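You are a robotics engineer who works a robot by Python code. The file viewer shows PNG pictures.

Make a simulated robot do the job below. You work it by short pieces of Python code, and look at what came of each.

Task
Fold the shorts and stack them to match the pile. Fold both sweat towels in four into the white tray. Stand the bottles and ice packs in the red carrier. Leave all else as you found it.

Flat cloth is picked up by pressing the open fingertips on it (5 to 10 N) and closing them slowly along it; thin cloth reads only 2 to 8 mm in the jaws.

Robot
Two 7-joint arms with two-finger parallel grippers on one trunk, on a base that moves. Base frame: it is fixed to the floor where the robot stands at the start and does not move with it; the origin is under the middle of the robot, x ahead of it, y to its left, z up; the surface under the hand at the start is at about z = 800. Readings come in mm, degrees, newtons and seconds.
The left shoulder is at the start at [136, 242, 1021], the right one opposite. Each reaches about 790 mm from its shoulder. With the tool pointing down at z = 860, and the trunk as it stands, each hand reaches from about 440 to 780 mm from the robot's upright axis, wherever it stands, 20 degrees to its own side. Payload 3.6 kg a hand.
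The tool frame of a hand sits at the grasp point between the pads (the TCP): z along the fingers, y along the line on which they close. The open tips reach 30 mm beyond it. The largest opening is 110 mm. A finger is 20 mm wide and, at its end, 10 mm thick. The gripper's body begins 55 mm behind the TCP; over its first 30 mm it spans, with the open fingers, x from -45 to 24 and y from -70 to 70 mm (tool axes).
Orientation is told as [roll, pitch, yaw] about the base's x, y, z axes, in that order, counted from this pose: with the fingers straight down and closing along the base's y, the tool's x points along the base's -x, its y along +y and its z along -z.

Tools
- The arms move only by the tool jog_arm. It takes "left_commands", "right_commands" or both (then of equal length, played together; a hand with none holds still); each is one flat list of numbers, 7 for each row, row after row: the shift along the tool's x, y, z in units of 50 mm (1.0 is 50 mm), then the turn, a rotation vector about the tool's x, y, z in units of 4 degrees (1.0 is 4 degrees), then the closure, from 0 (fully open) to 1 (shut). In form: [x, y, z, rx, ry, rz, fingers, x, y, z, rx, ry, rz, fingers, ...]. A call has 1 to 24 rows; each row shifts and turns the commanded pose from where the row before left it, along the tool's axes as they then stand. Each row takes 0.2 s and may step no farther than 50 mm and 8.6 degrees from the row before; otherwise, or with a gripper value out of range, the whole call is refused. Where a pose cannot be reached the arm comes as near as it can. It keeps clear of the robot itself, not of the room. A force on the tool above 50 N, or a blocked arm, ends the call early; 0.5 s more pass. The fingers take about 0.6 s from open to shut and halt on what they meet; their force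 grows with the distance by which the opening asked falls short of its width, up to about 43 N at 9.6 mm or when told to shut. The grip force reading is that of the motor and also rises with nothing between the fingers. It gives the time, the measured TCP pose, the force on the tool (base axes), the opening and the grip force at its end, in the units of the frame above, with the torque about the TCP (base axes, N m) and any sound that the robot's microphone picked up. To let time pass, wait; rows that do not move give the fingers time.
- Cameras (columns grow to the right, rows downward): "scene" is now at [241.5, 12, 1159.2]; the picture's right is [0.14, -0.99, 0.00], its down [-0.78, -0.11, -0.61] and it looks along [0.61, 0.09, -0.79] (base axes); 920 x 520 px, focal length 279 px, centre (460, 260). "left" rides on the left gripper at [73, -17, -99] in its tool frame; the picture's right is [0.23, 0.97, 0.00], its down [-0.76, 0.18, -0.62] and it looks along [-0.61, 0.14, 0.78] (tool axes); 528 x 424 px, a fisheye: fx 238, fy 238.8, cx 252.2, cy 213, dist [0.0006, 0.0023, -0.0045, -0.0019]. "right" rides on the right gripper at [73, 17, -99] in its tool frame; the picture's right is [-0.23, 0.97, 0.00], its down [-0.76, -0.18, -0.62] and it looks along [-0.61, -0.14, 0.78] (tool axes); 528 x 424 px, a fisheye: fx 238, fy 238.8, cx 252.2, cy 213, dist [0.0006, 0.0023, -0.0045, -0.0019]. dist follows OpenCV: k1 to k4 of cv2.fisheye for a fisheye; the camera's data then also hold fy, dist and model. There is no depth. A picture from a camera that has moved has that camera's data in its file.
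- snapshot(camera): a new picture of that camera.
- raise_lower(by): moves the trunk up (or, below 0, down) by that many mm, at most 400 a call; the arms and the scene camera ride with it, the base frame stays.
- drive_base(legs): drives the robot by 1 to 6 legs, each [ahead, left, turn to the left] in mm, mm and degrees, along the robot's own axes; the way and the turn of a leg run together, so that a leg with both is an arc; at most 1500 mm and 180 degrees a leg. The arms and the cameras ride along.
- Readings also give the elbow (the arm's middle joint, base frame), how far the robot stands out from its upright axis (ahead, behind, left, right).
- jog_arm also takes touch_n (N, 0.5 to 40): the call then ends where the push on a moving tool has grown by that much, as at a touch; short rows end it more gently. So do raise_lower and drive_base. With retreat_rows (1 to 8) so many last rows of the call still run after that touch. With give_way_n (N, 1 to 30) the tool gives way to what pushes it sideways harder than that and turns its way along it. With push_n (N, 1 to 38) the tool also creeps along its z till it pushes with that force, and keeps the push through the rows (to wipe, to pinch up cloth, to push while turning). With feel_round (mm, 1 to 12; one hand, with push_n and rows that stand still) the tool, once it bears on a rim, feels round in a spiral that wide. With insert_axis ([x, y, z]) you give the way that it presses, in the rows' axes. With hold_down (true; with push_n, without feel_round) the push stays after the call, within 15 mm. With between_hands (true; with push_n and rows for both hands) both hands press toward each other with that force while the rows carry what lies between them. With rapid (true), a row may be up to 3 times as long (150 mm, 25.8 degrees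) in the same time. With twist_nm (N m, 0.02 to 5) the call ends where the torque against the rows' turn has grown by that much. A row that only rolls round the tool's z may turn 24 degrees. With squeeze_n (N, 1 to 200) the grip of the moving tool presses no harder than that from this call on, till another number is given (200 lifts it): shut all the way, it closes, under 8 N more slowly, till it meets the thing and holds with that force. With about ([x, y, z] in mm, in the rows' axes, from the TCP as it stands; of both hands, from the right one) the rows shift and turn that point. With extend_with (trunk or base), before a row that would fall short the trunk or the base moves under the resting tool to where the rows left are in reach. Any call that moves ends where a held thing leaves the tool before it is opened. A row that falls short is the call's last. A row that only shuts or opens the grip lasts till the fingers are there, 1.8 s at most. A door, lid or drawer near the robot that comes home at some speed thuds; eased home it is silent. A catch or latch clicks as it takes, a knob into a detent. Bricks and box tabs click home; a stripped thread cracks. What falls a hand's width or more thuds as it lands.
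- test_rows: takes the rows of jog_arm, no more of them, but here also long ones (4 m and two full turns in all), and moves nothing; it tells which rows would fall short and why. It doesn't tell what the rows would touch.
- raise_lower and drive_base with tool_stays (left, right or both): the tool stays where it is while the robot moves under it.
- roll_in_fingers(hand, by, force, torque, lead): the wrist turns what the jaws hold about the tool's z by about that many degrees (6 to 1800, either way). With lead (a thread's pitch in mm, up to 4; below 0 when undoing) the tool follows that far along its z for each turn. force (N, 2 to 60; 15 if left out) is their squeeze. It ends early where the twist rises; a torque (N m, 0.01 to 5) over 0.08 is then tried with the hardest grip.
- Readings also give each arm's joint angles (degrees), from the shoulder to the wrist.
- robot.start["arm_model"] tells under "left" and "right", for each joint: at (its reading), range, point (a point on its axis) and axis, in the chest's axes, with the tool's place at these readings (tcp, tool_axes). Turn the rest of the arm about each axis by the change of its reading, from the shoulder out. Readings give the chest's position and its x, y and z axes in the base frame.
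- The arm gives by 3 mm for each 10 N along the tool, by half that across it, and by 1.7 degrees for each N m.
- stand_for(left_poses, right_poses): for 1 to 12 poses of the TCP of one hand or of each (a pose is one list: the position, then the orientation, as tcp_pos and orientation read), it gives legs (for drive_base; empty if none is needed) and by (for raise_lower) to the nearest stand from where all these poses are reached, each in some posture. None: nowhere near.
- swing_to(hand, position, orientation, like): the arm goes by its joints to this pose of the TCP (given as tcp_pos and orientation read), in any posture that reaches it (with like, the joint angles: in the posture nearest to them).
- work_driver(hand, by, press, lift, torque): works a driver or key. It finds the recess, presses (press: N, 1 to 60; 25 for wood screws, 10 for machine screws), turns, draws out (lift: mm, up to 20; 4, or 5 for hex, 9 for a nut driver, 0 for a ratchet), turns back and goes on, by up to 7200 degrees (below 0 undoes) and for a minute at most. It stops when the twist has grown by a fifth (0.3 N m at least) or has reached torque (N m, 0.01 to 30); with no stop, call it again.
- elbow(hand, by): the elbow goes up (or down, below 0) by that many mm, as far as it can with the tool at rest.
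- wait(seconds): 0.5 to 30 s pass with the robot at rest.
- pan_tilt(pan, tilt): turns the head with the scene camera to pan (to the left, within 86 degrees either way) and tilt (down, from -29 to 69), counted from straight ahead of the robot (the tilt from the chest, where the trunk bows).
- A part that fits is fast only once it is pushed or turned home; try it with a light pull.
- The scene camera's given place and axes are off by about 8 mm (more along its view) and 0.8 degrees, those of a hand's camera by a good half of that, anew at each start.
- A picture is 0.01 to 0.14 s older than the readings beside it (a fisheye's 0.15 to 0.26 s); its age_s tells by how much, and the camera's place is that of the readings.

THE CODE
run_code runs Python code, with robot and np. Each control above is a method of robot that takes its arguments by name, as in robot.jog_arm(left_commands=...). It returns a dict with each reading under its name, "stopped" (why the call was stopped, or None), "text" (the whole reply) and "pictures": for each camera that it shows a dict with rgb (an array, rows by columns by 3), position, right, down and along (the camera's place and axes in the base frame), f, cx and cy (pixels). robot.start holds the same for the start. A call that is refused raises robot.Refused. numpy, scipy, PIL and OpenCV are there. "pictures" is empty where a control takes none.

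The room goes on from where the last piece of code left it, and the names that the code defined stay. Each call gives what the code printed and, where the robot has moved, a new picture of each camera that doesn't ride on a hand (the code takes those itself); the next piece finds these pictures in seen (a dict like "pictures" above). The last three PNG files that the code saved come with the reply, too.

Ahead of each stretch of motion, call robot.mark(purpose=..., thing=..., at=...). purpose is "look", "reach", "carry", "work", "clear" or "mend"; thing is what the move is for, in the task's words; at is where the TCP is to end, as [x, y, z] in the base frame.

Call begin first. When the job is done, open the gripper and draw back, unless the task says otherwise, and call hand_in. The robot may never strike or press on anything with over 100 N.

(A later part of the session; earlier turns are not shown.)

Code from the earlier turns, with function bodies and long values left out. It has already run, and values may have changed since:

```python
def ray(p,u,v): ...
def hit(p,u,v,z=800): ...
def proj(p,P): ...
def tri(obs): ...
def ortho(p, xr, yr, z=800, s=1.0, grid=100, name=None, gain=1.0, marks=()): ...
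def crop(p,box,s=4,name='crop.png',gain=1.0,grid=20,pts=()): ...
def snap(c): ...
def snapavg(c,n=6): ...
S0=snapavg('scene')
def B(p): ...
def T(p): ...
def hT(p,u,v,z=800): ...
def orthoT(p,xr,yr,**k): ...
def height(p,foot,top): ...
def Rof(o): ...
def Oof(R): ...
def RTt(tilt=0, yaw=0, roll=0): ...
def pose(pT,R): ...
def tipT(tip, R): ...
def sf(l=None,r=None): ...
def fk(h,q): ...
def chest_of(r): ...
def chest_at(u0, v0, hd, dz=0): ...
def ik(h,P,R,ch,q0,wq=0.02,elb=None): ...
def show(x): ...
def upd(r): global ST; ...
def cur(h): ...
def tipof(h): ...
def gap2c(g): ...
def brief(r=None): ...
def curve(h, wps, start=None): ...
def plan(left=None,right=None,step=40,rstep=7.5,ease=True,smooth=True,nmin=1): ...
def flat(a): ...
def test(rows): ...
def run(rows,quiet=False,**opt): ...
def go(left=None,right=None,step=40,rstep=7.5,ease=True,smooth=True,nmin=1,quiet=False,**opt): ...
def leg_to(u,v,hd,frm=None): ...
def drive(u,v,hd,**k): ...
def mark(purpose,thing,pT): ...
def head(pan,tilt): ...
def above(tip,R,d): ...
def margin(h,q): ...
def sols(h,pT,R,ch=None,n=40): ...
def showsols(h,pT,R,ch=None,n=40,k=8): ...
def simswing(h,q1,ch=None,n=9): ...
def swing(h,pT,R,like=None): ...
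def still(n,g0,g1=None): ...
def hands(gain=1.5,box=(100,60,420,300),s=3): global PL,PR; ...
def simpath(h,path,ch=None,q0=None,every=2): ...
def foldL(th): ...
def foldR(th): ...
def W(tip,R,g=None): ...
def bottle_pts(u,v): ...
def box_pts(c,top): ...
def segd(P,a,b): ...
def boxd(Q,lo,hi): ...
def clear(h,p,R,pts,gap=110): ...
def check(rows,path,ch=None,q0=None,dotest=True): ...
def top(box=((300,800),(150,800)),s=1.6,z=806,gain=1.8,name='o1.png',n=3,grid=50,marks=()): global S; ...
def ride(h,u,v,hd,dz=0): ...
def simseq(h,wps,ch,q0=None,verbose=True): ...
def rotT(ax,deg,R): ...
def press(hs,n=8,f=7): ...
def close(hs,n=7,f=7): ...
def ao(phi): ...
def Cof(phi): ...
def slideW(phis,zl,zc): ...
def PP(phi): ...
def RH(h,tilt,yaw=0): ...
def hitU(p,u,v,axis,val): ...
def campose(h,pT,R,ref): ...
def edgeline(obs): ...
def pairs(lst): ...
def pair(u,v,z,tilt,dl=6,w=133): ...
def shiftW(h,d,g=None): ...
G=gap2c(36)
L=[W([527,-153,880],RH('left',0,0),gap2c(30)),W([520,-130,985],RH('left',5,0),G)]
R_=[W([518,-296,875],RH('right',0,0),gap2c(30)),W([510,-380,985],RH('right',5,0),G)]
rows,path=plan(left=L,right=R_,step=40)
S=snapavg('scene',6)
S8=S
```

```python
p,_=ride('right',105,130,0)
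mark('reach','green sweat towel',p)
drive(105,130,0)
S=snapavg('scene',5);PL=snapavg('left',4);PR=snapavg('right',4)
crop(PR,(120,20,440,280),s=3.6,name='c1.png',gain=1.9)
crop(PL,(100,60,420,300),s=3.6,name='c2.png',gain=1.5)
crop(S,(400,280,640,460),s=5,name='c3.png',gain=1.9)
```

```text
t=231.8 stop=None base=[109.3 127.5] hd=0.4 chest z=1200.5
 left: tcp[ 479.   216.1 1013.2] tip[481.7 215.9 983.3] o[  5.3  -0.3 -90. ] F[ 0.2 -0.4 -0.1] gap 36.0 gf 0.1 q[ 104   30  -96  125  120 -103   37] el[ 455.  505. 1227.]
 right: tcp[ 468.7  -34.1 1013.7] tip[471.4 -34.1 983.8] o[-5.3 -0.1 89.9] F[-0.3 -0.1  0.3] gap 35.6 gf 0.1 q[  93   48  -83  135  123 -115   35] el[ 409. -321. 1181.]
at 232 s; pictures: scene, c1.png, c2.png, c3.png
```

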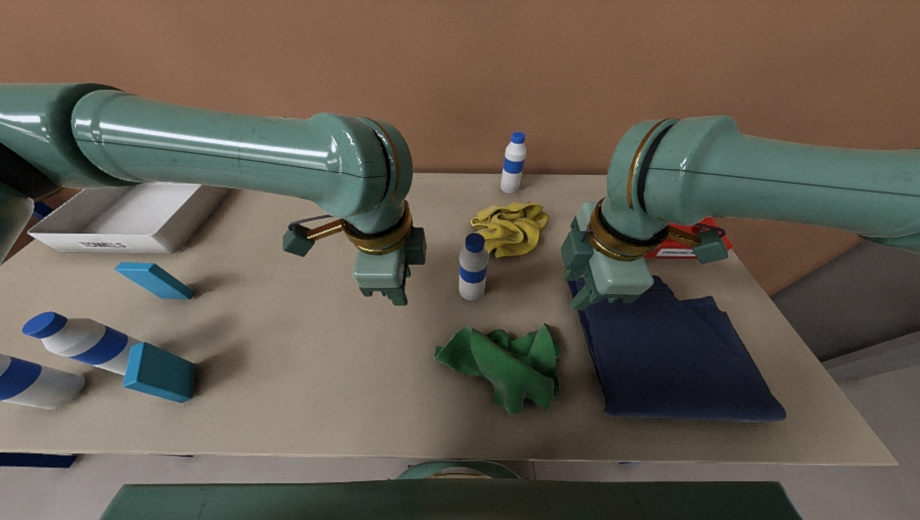

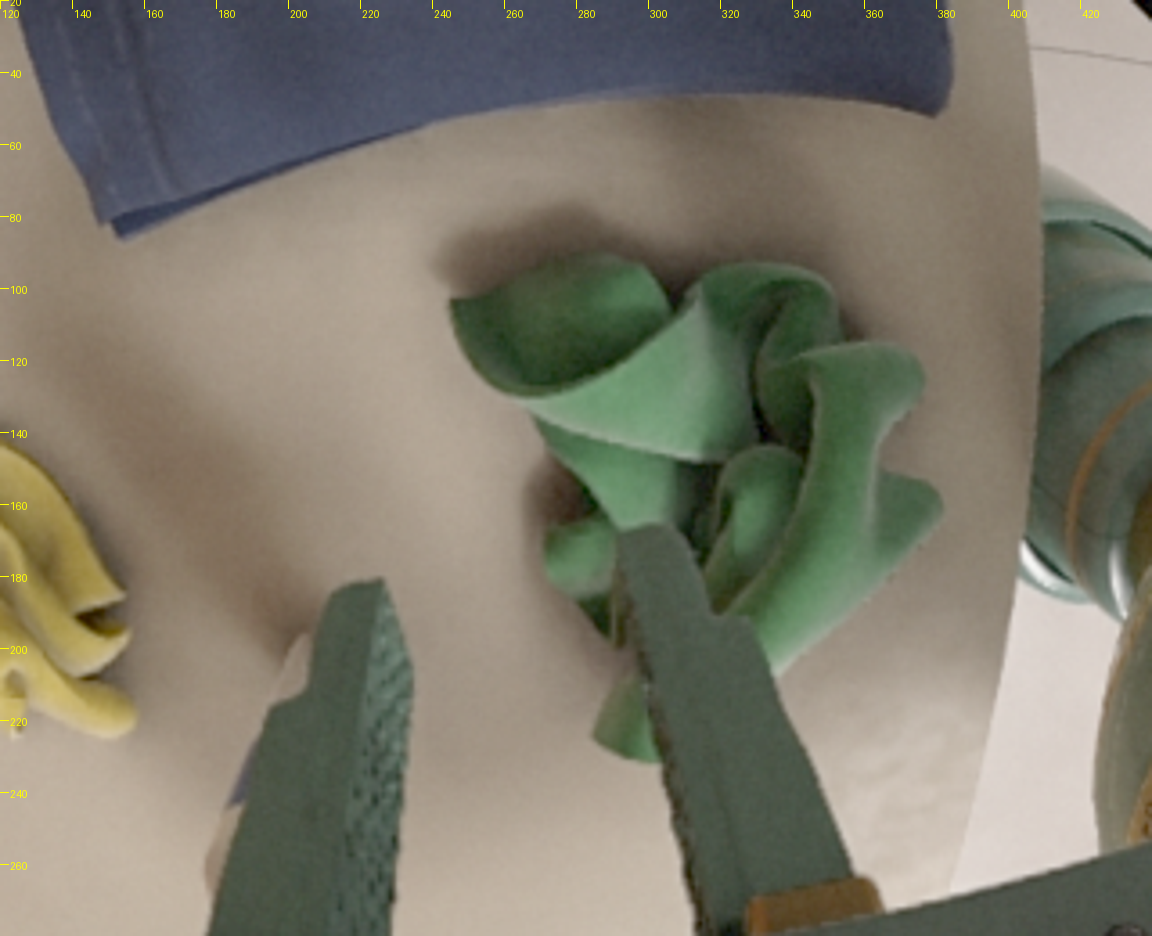

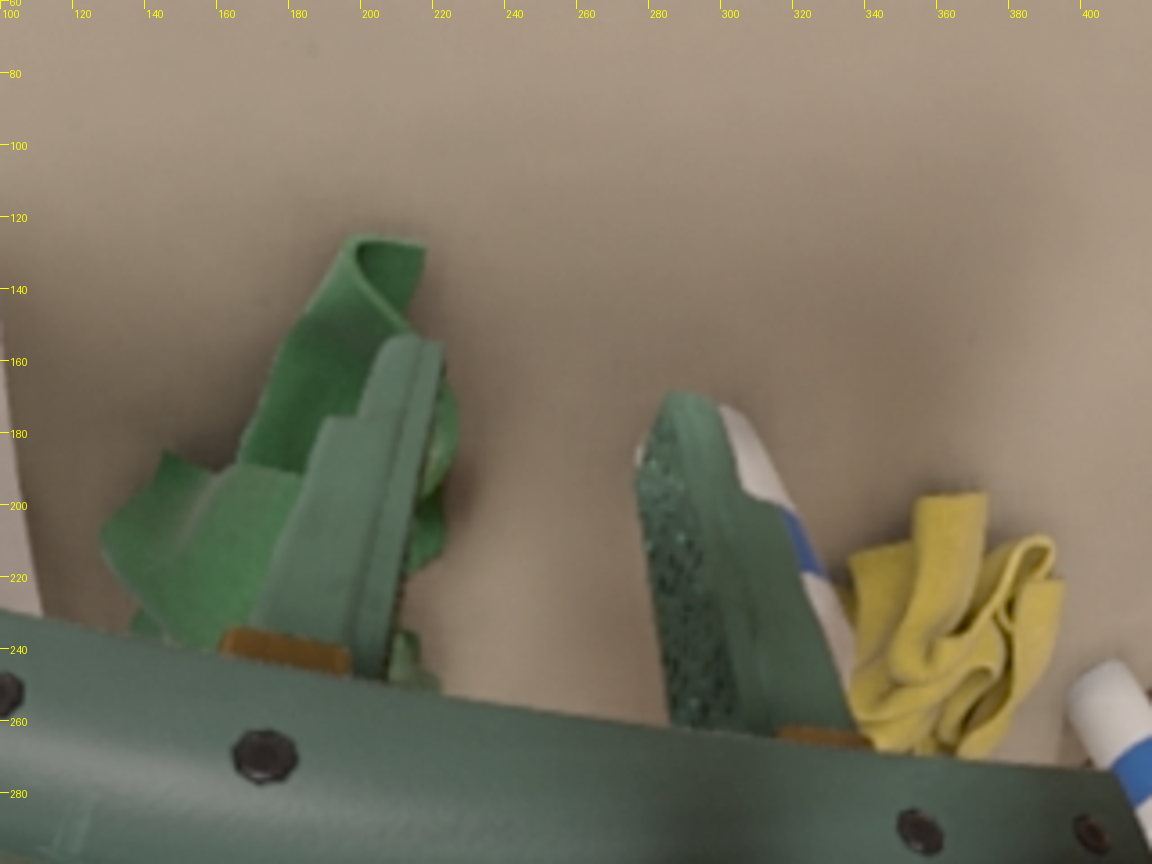

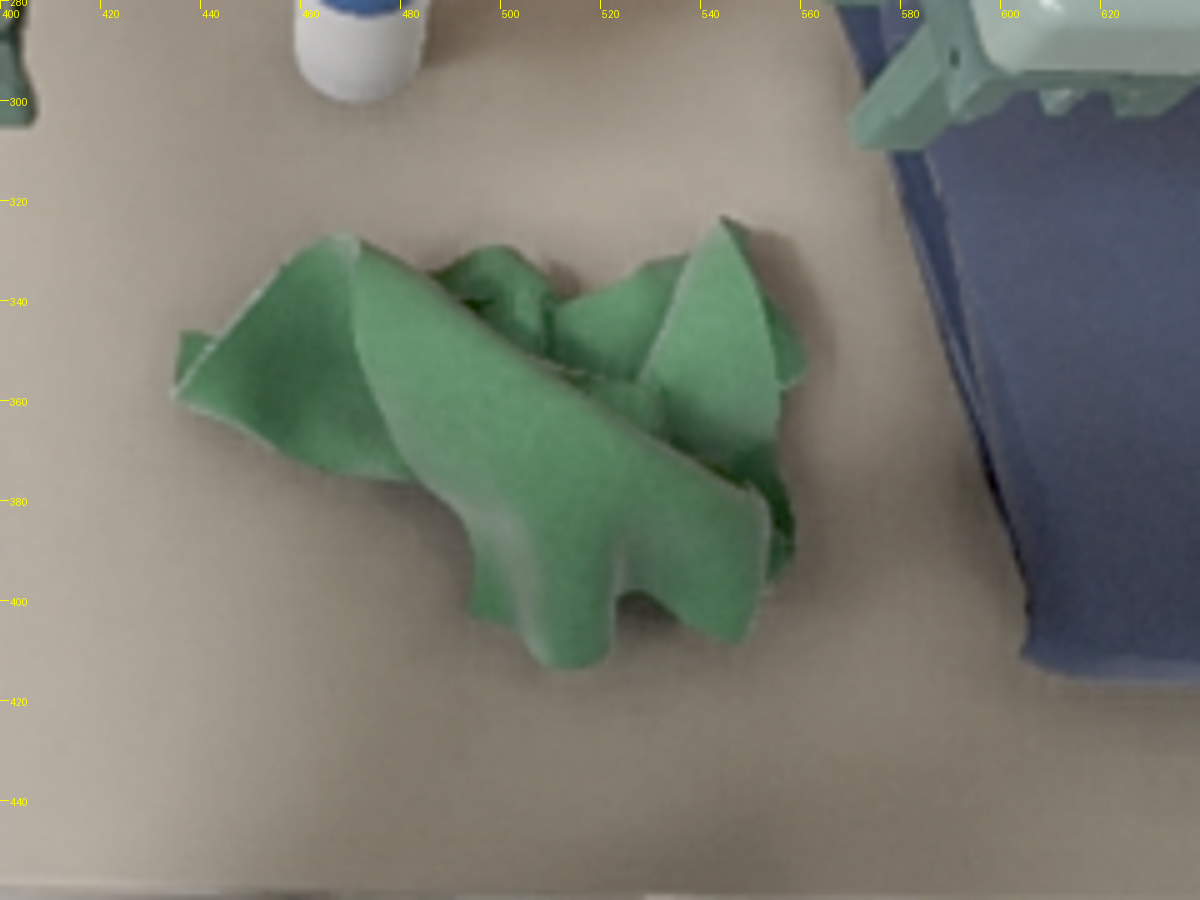

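```python
S9=S;PR9=PR;PL9=PL
def triT(*obs):
    X,e=tri(obs);print(T(X),e);return T(X)
print('A');triT((PR9,245,103),(S8,375.6,343.5));triT((S9,549,327),(S8,375.6,343.5));triT((PR9,245,103),(S9,549,327))
print('arc top');triT((PR9,266,130),(S9,544.5,323.5));triT((S8,354,346),(S9,544.5,323.5))
print('B');triT((PL9,218,129),(S9,436,346.5));triT((S8,250,365.5),(S9,436,346.5))
print('B fold');triT((PL9,198,126),(S9,434.5,358.5));triT((S8,239,378.5),(S9,434.5,358.5))
print('ridge');triT((S8,273,346),(S9,469,327));triT((PR9,285,224),(S9,469,327))
print('near');triT((PL9,146,186),(S9,494,403))
crop(PR9,(225,75,345,175),s=9,name='c1.png',gain=2.0,grid=10)
crop(PL9,(150,110,250,230),s=8,name='c2.png',gain=1.8,grid=10)
```

```text
A
[489.3 -56.2 850.3] [array([-2. , -2.4]), array([-1.9,  0.7])]
[506.3 -46.2 807.8] [array([-0.1, -0.4]), array([0. , 0.4])]
[497.  -44.3 817.7] [array([-2.4,  2.1]), array([1.1, 1.8])]
arc top
[475.9 -20.4 871.7] [array([-5. ,  4.4]), array([2.2, 3.6])]
[486.9 -22.9 855.8] [array([-0. , -1.8]), array([0.3, 1.7])]
B
[459.9 182.  811.7] [array([0.8, 0.9]), array([-0.5,  0.7])]
[463.5 181.7 805.7] [array([0., 0.]), array([-0., -0.])]
B fold
[434.3 183.5 817.3] [array([1.2, 1.4]), array([-0.9,  1. ])]
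[436.8 182.1 817. ] [array([-0. ,  0.3]), array([-0. , -0.3])]
ridge
[481.3 118.4 857.8] [array([0. , 0.1]), array([-0. , -0.1])]
[474.2 117.5 864.8] [array([-2. ,  1.5]), array([0.6, 1.9])]
near
[362.4  76.3 810.1] [array([0.7, 0.7]), array([-0.5,  0.7])]
at 232 s; pictures: c1.png, c2.png
```

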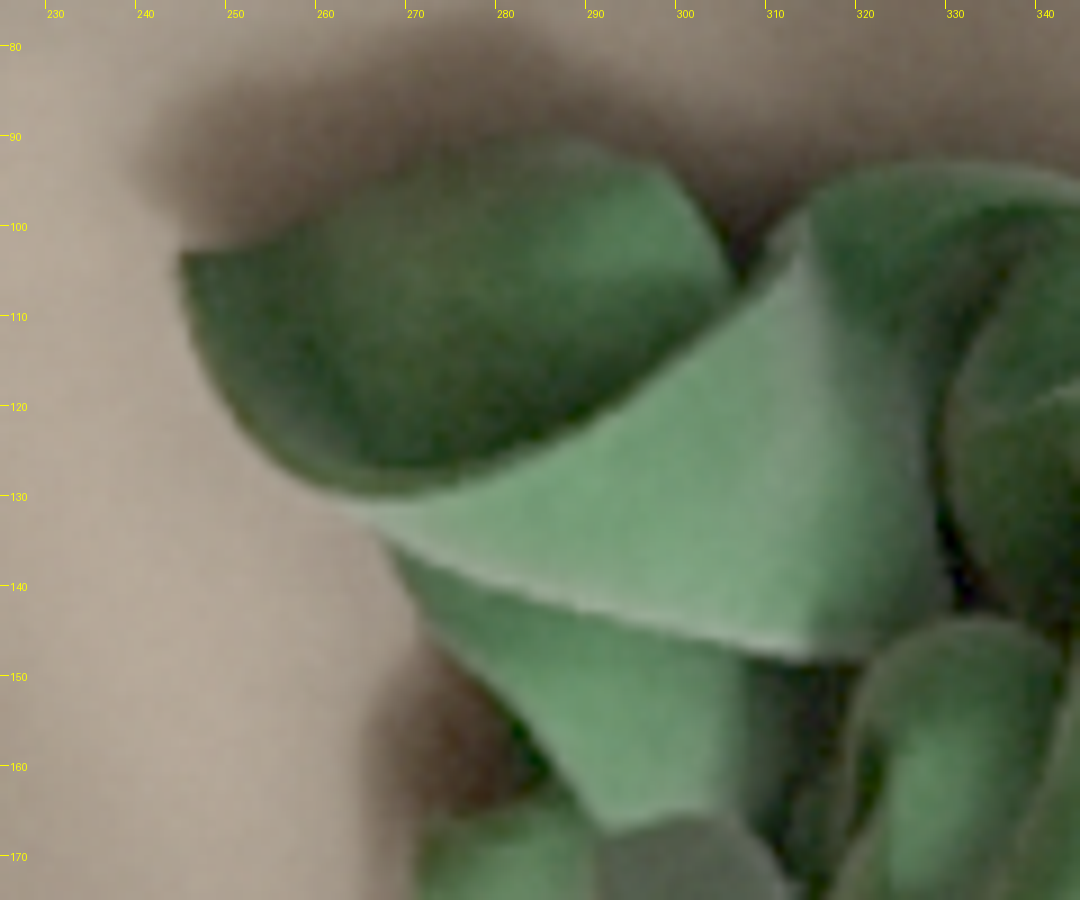

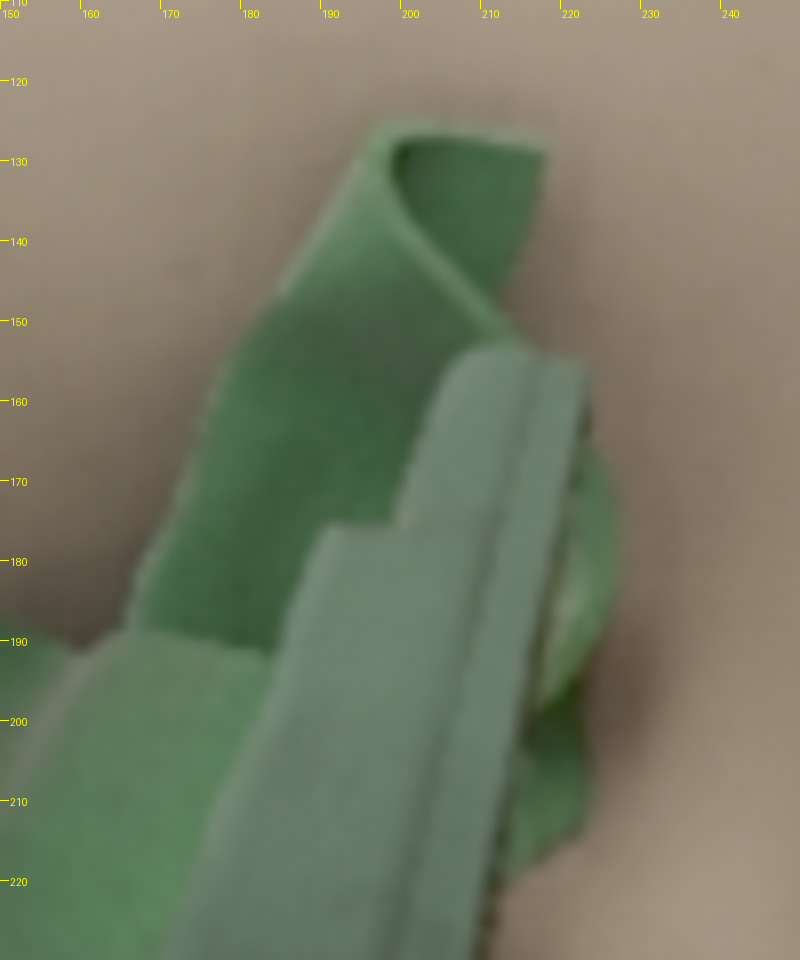

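```python
L=[W([450,174,880],RH('left',0,0),gap2c(50))]
R_=[W([490,-48,880],RH('right',0,0),gap2c(40))]
rows,path=plan(left=L,right=R_,step=35)
if check(rows,path):
    mark('reach','green sweat towel',[490,-48,910])
    r=run(rows)
    hands(1.8,(150,70,370,250),3.6)
```

```text
left n 5 clear (61, 'b1/body', 3) ik err 0.0 margin 19 q [  90.   20. -101.  119.  106.  -98.   40.] elb [ 470.  458. 1150.]
  right n 5 clear (99, 'b1/body', 4) ik err 0.0 margin 10 q [  76.   48.  -85.  124.  106. -108.   20.] elb [ 393. -321. 1114.]
  every row is in reach
t=233.2 stop=None base=[109.3 127.5] hd=0.4 chest z=1200.3
 left: tcp[450.3 173.4 909.8] tip[450.4 173.4 879.8] o[  0.2   0.1 -89.8] F[ 0.5 -0.2 -0.3] gap 48.4 gf 0.0 q[  90   20 -102  119  106  -97   40] el[ 472.  457. 1153.]
 right: tcp[489.8 -48.6 910. ] tip[489.9 -48.6 880. ] o[-0.1  0.  89.9] F[-0.3  0.   0.4] gap 38.8 gf 0.0 q[  76   48  -85  124  106 -108   21] el[ 393. -321. 1115.]
 left joints allow a turn about the tool's z of: [220.0, -140.0] | right joints allow a turn about the tool's z of: [150.0, -200.0]
at 233 s; pictures: scene, hands.png
```

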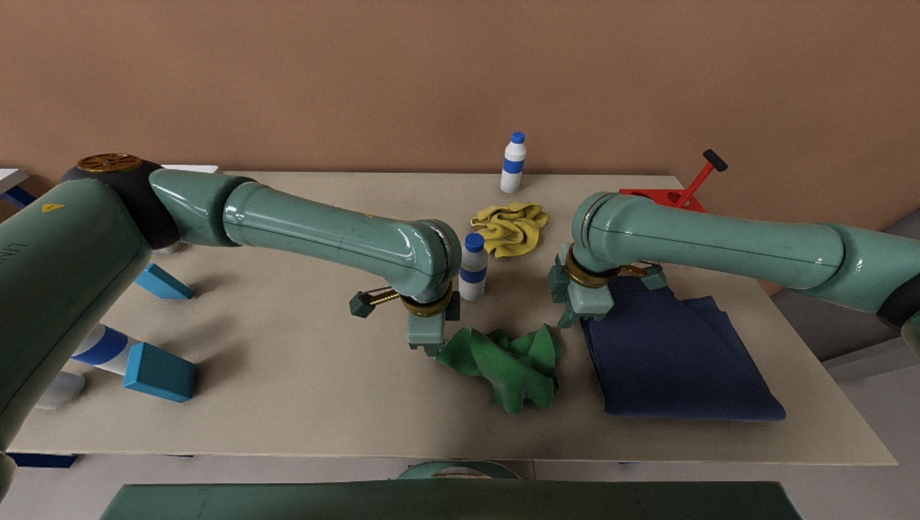

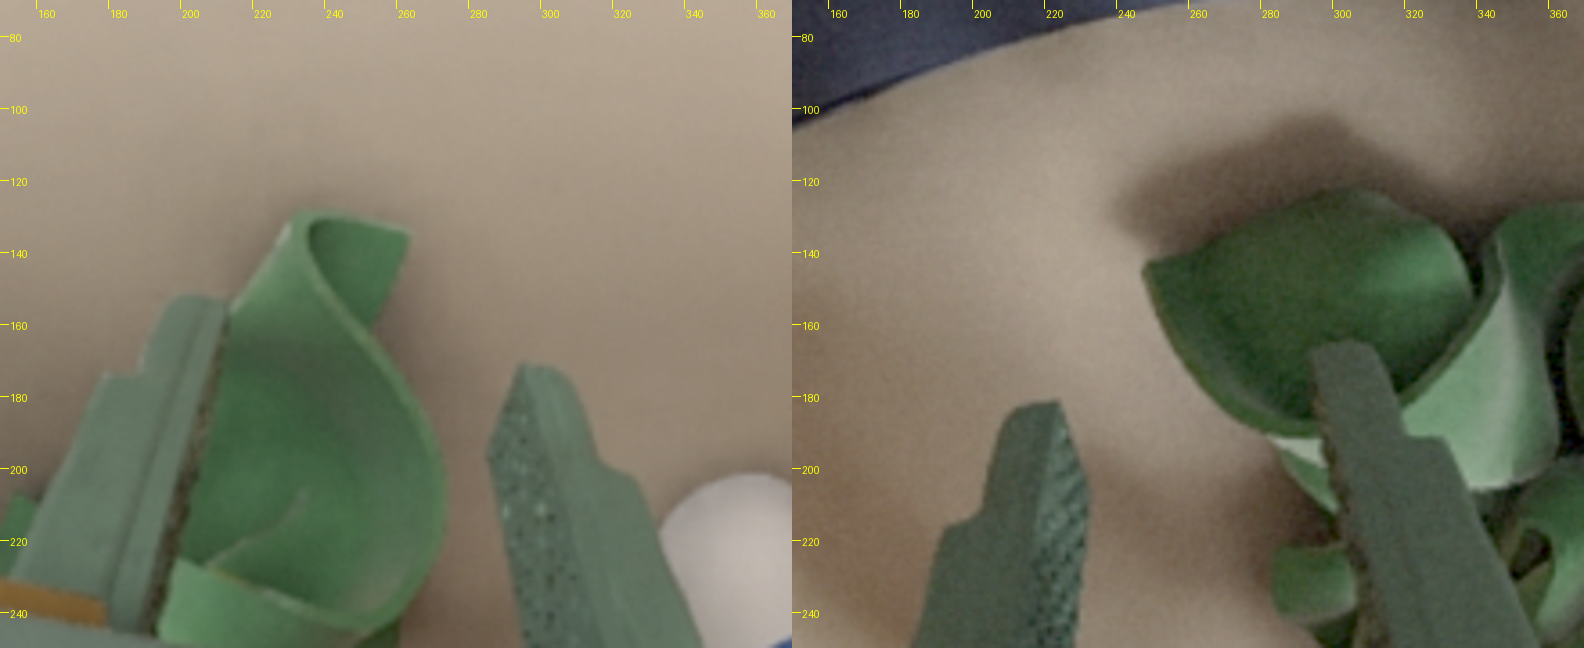

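```python
print('A');A=triT((PR9,245,103),(PR,247.5,142.5))
triT((PR9,298,93),(PR,329,133));triT((PR9,266,130),(PR,288,191));triT((PR9,314,100),(PR,346,137))
print('B');Bc=triT((PL9,218,128.5),(PL,264,134.5));triT((PL9,199,130),(PL,236,134))
for z in (815,830,845): print(z,hT(PR,255,165,z),hT(PR,268,182,z),hT(PR,315,180,z))
```

```text
A
[495.7 -43.8 805.5] [array([-0.1,  0.1]), array([ 0.2, -0.1])]
[428.5 -50.9 836.8] [array([ 0., -0.]), array([0., 0.])]
[469.9 -21.7 863.1] [array([ 0.5, -0.4]), array([-0.7,  0.5])]
[408.8 -36.4 818.2] [array([ 0.5, -0.7]), array([-0.6,  0.9])]
B
[458.9 181.1 808.2] [array([0. , 1.1]), array([ 0. , -1.6])]
[434.8 178.9 817.3] [array([0.1, 0.8]), array([-0. , -1.3])]
815 [493.4 -24.3 815. ] [485.4  -3.9 815. ] [440.3   3.6 815. ]
830 [491.8 -31.8 830. ] [484.4 -12.9 830. ] [442.8  -6.  830. ]
845 [490.3 -39.3 845. ] [483.5 -22.  845. ] [445.3 -15.6 845. ]
at 233 s; pictures: none, as the robot has not moved
```

```python
L=[W([446,172,845],RH('left',0,0),gap2c(54)),W([445,172,806],RH('left',0,0),gap2c(54))]
R_=[W([492,-41,866],RH('right',0,42),gap2c(40)),W([491,-40,799],RH('right',0,45),gap2c(40))]
rows,path=plan(left=L,right=R_,step=25,rstep=8)
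if check(rows,path):
    mark('reach','green sweat towel',[491,-40,829])
    r=run(rows)
    hands(1.8,(150,70,370,250),3.6)
```

```text
left n 9 clear (55, 'b1/body', 5) ik err 0.0 margin 25 q [  80.   19. -106.  113.   94.  -93.   36.] elb [ 459.  452. 1099.]
  right n 9 clear (82, 'b1/body', 3) ik err 0.0 margin 20 q [  62.   44.  -83.  116.   91. -103.  -31.] elb [ 380. -304. 1059.]
  every row is in reach
t=235.5 stop=None base=[109.3 127.5] hd=0.4 chest z=1201.2
 left: tcp[444.1 171.8 836.2] tip[444.1 171.9 806.2] o[  0.    0.1 -90.4] F[ 0.3 -0.3 -0.1] gap 52.4 gf 0.0 q[  80   19 -105  113   94  -94   36] el[ 457.  452. 1096.]
 right: tcp[491.  -40.  829.2] tip[490.8 -40.1 799.2] o[  0.4  -0.1 135.1] F[-0.4 -0.1  3.5] gap 38.8 gf 0.6 q[  61   44  -82  116   92 -104  -31] el[ 379. -303. 1056.]
 left joints allow a turn about the tool's z of: [210.0, -130.0] | right joints allow a turn about the tool's z of: [200.0, -140.0]
at 236 s; pictures: scene, hands.png
```

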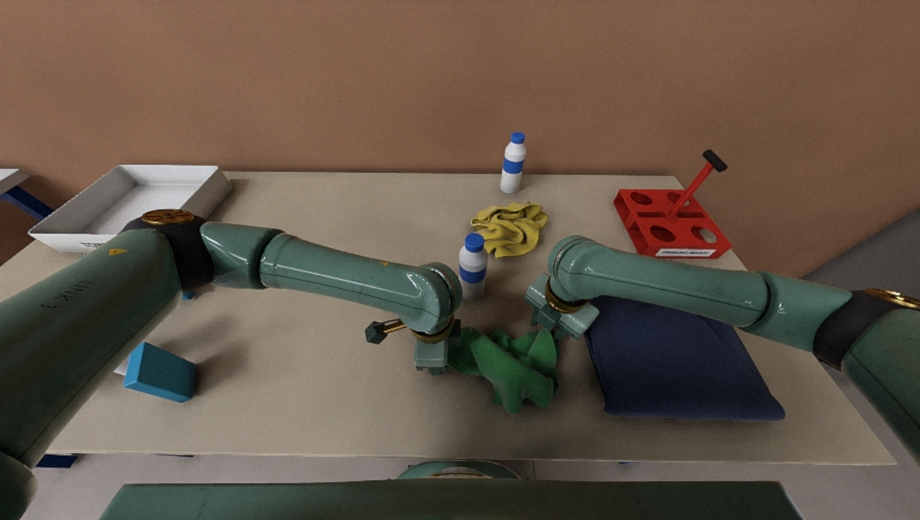

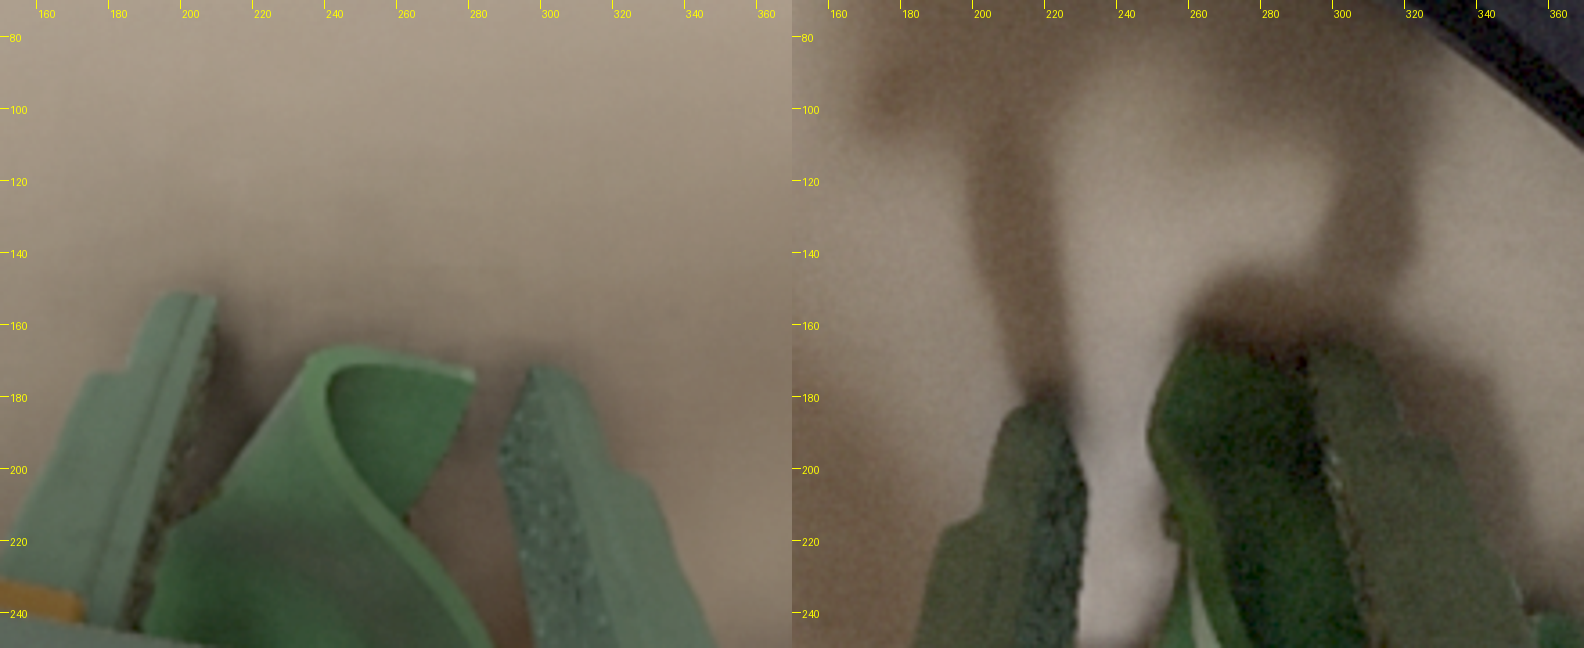

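```python
mark('reach','green sweat towel',[486,-45,829])
r=go(left=[W([446,172,803],RH('left',0,0),1.0)],right=[W([484,-47,799.5],RH('right',0,45),1.0)],nmin=6,ease=False)
r=run({'left':still(1,1.0),'right':still(1,1.0)})
hands(1.8,(150,70,370,250),3.6)
```

```text
t=237.2 stop=None base=[109.3 127.5] hd=0.4 chest z=1201.1
 left: tcp[445.9 171.9 834.4] tip[445.8 171.9 804.4] o[ -0.1   0.  -89.5] F[0.  0.  3.8] gap 3.4 gf 42.9 q[  79   19 -105  113   93  -94   36] el[ 457.  453. 1095.]
 right: tcp[484.  -46.8 829.7] tip[484.2 -46.7 799.7] o[ -0.4   0.2 135.2] F[0.3 0.5 2.1] gap 2.8 gf 34.2 q[  60   46  -81  118   90 -103  -31] el[ 370. -312. 1057.]
 left joints allow a turn about the tool's z of: [200.0, -130.0] | right joints allow a turn about the tool's z of: [200.0, -140.0]
t=237.5 stop=None base=[109.3 127.5] hd=0.4 chest z=1201.1
 left: tcp[446.  171.8 834.3] tip[445.9 171.7 804.3] o[ -0.1  -0.1 -89.5] F[-0.3  0.3  4. ] gap 3.4 gf 43.2 q[  79   19 -105  113   93  -94   36] el[ 457.  453. 1095.]
 right: tcp[484.  -46.8 829.7] tip[484.2 -46.7 799.7] o[ -0.4   0.2 135.2] F[0.3 0.2 2. ] gap 2.8 gf 34.4 q[  60   46  -81  118   90 -103  -31] el[ 370. -312. 1057.]
 left joints allow a turn about the tool's z of: [200.0, -130.0] | right joints allow a turn about the tool's z of: [200.0, -140.0]
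at 238 s; pictures: scene, hands.png
```

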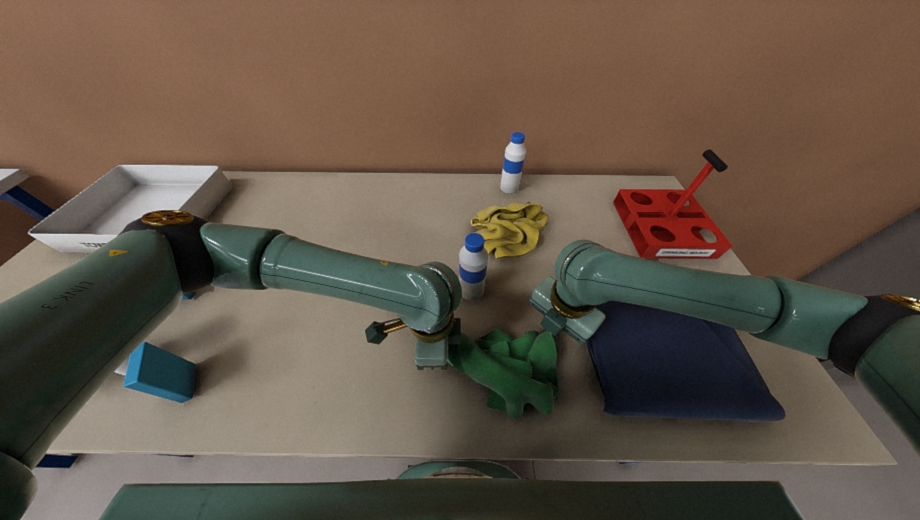

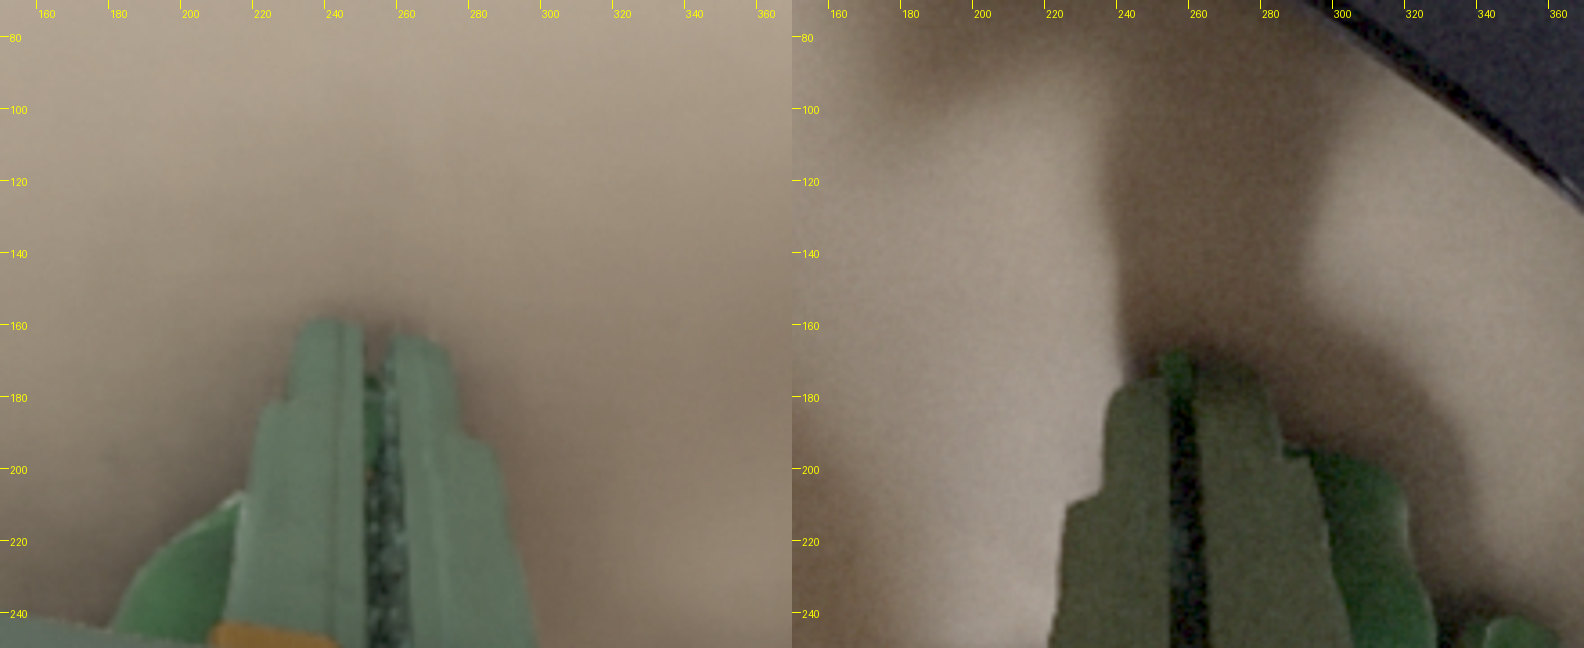

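```python
mark('carry','green sweat towel',[460,215,1230])
r=upd(robot.raise_lower(by=230));brief()
if not r['stopped']:
    L=[W([460,230,1200],RH('left',15,0),1.0)]
    R_=[W([452,-45,1192],RH('right',15,0),1.0)]
    rows,path=plan(left=L,right=R_,step=30)
    if check(rows,path):
        r=run(rows)
S=snapavg('scene',3);crop(S,(300,150,680,500),s=3,name='c1.png',gain=1.7)
hands(1.6,(0,0,528,300),1.7)
```

```text
t=241.0 stop=None base=[109.3 127.5] hd=0.4 chest z=1430.6
 left: tcp[ 447.   172.  1062.1] tip[ 446.9  172.  1032.1] o[ -0.1   0.  -89.5] F[-0.  -0.3 -0.3] gap 3.4 gf 42.9 q[  78   17 -109  104   96  -85   26] el[ 425.  443. 1352.]
 right: tcp[ 483.7  -47.  1057.3] tip[ 483.9  -46.9 1027.3] o[ -0.3   0.2 135.3] F[-0.1  0.1  0.2] gap 2.8 gf 33.8 q[ 60  43 -86 109  92 -97 -38] el[ 352. -299. 1305.]
  left n 8 clear (150, 'b1/fing', 0) ik err 0.0 margin 14 q [ 102.   31. -105.  130.  105.  -95.   38.] elb [ 407.  512. 1476.]
  right n 8 clear (178, 'b1/fing', 0) ik err 0.0 margin 6 q [  82.   51.  -87.  138.  105. -111.   33.] elb [ 355. -332. 1398.]
  every row is in reach
t=243.3 stop=None base=[109.3 127.5] hd=0.4 chest z=1430.6
 left: tcp[ 452.2  230.9 1229.5] tip[ 459.8  230.8 1200.5] o[ 14.7  -0.3 -90.1] F[ 0.3 -0.5 -0.2] gap 3.4 gf 43.3 q[ 102   31 -105  130  105  -94   38] el[ 406.  515. 1478.]
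 right: tcp[ 444.6  -46.  1221.9] tip[ 452.2  -45.9 1192.9] o[-14.7  -0.3  89.9] F[-0.4  0.3 -0.2] gap 2.8 gf 34.2 q[  82   51  -86  138  105 -111   33] el[ 353. -333. 1399.]
 left joints allow a turn about the tool's z of: [220.0, -140.0] | right joints allow a turn about the tool's z of: [140.0, -230.0]
at 244 s; pictures: scene, c1.png, hands.png
```

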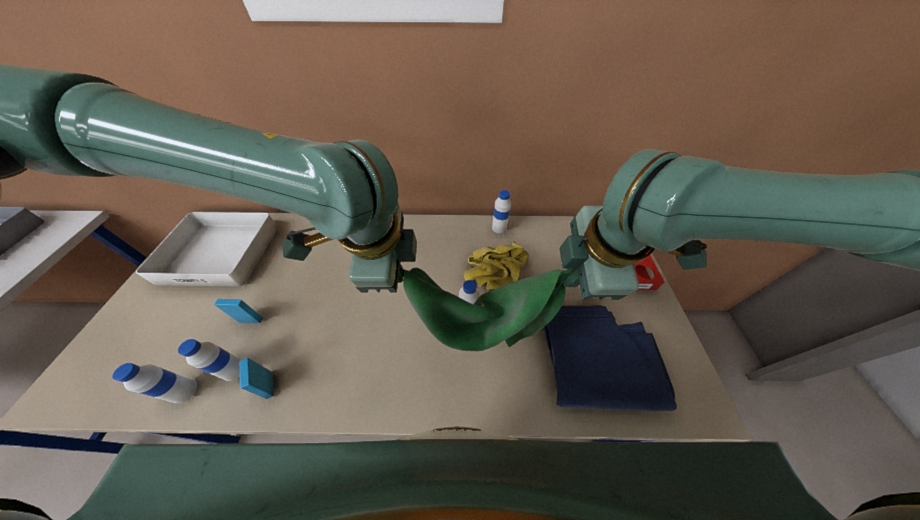

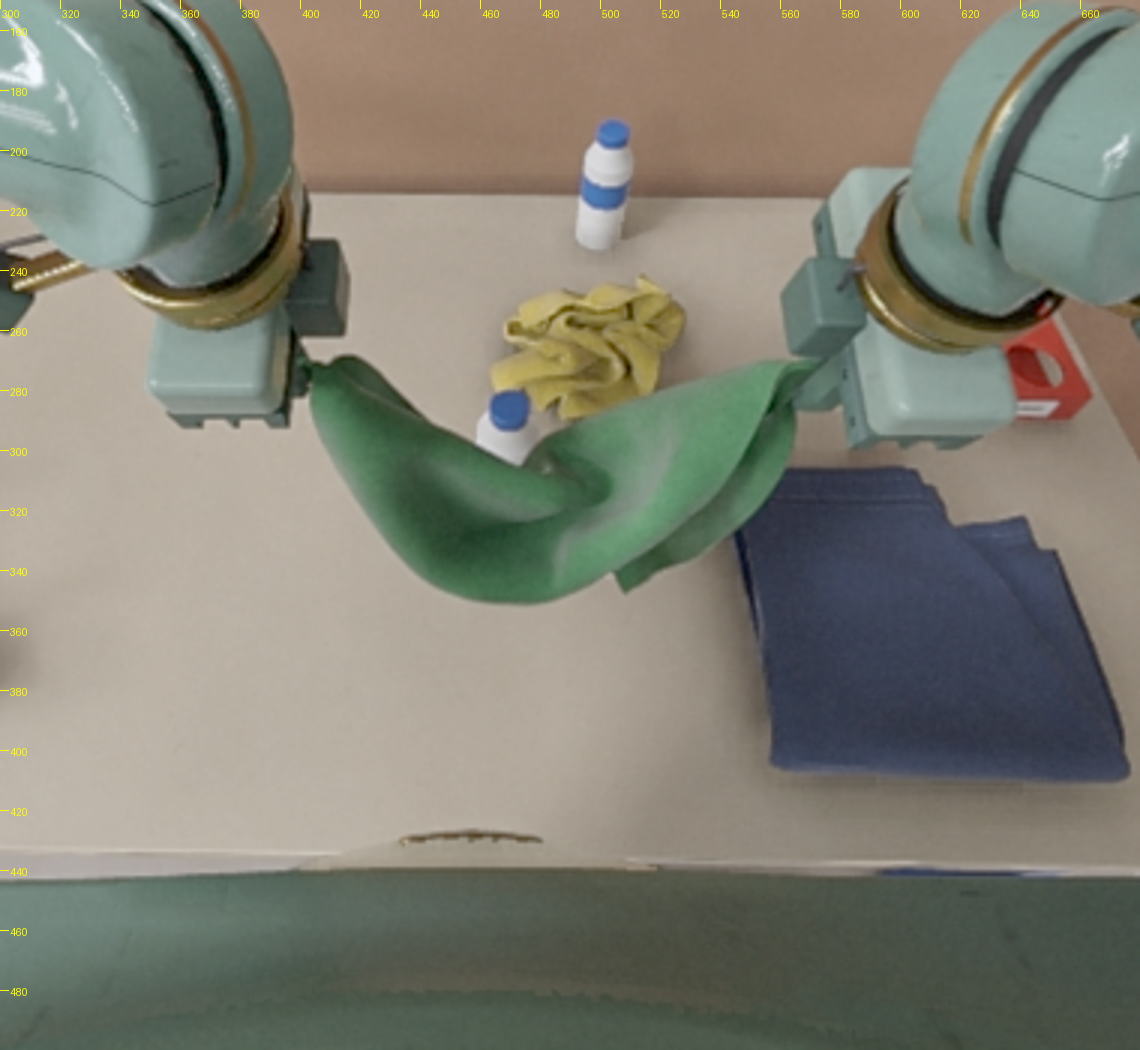

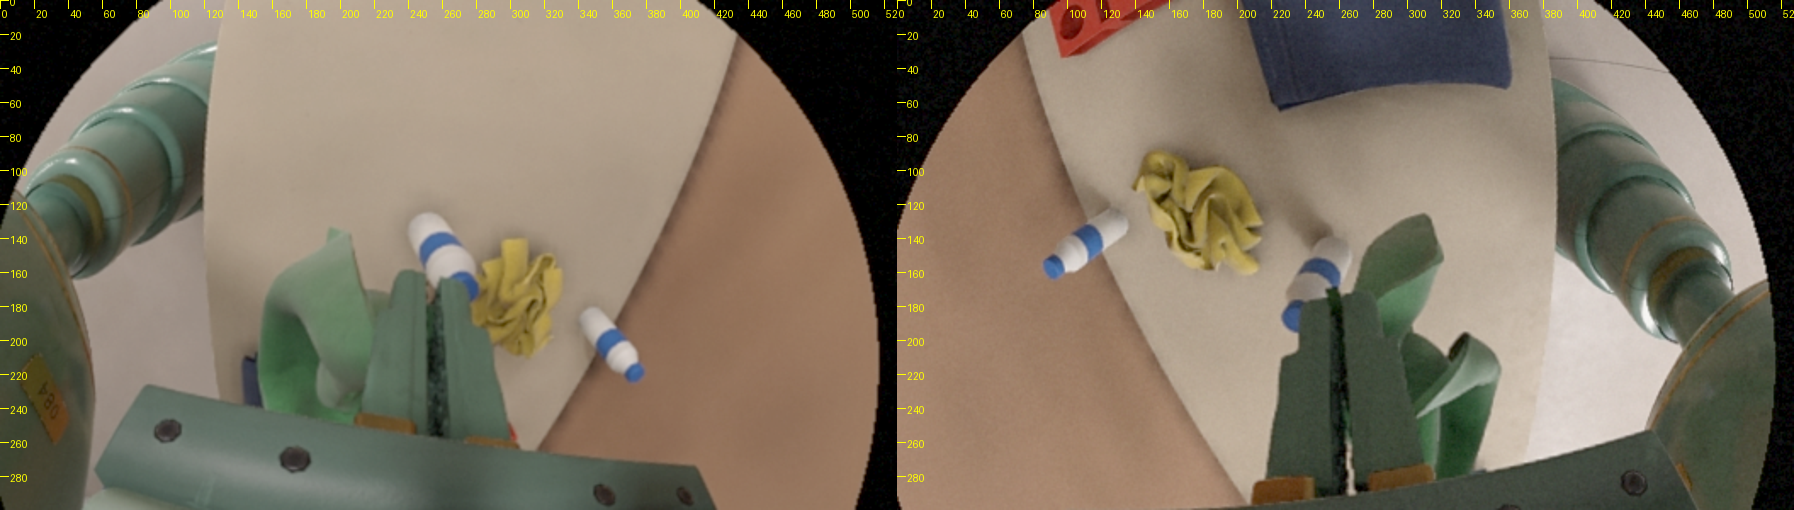

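```python
p,_=ride('left',40,385,0)
mark('carry','green sweat towel',p)
drive(40,385,0)
L=[W([520,560,1230],RH('left',30,0),1.0)]
R_=[W([512,205,1222],RH('right',30,0),1.0)]
rows,path=plan(left=L,right=R_,step=25)
if check(rows,path):
    mark('work','green sweat towel',[505,560,1256])
    r=run(rows)
S=snapavg('scene',3);crop(S,(300,130,640,430),s=3.5,name='c1.png',gain=1.7)
hands(1.6,(0,0,528,300),1.7)
```

```text
t=246.4 stop=None base=[ 36.  393.6] hd=0.3 chest z=1430.5
 left: tcp[ 382.6  487.1 1230. ] tip[ 390.2  487.  1201. ] o[ 14.7  -0.2 -90.4] F[ 0.1 -0.9 -0.3] gap 3.4 gf 43.5 q[ 102   31 -105  130  105  -94   38] el[ 337.  771. 1478.]
 right: tcp[ 373.1  211.3 1222. ] tip[ 380.9  211.4 1193. ] o[-15.1  -0.3  89.3] F[-0.5 -0.3  0.2] gap 2.8 gf 34.0 q[  82   51  -86  138  105 -111   34] el[ 280.  -74. 1399.]
  left n 7 clear (301, 'b4/fing', 4) ik err 0.0 margin 15 q [  99.   44. -102.  119.   89.  -89.   17.] elb [ 304.  826. 1460.]
  right n 7 clear (272, 'b1/fing', 6) ik err 0.0 margin 7 q [  80.   47.  -80.  121.   88. -104.   16.] elb [ 292.  -62. 1389.]
  every row is in reach
t=248.7 stop=None base=[ 36.  393.7] hd=0.3 chest z=1430.4
 left: tcp[ 505.2  561.3 1255.6] tip[ 520.   561.3 1229.5] o[ 29.6  -0.1 -89.8] F[ 0.  -0.6 -0.1] gap 3.4 gf 43.2 q[  99   44 -102  118   90  -90   17] el[ 304.  828. 1460.]
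 right: tcp[ 497.4  205.5 1248.2] tip[ 512.3  205.5 1222.2] o[-29.9   0.   90. ] F[-0.5 -0.   0.2] gap 2.8 gf 34.4 q[  80   48  -80  122   88 -104   16] el[ 292.  -61. 1390.]
 left joints allow a turn about the tool's z of: [180.0, -150.0] | right joints allow a turn about the tool's z of: [150.0, -180.0]
at 249 s; pictures: scene, c1.png, hands.png
```

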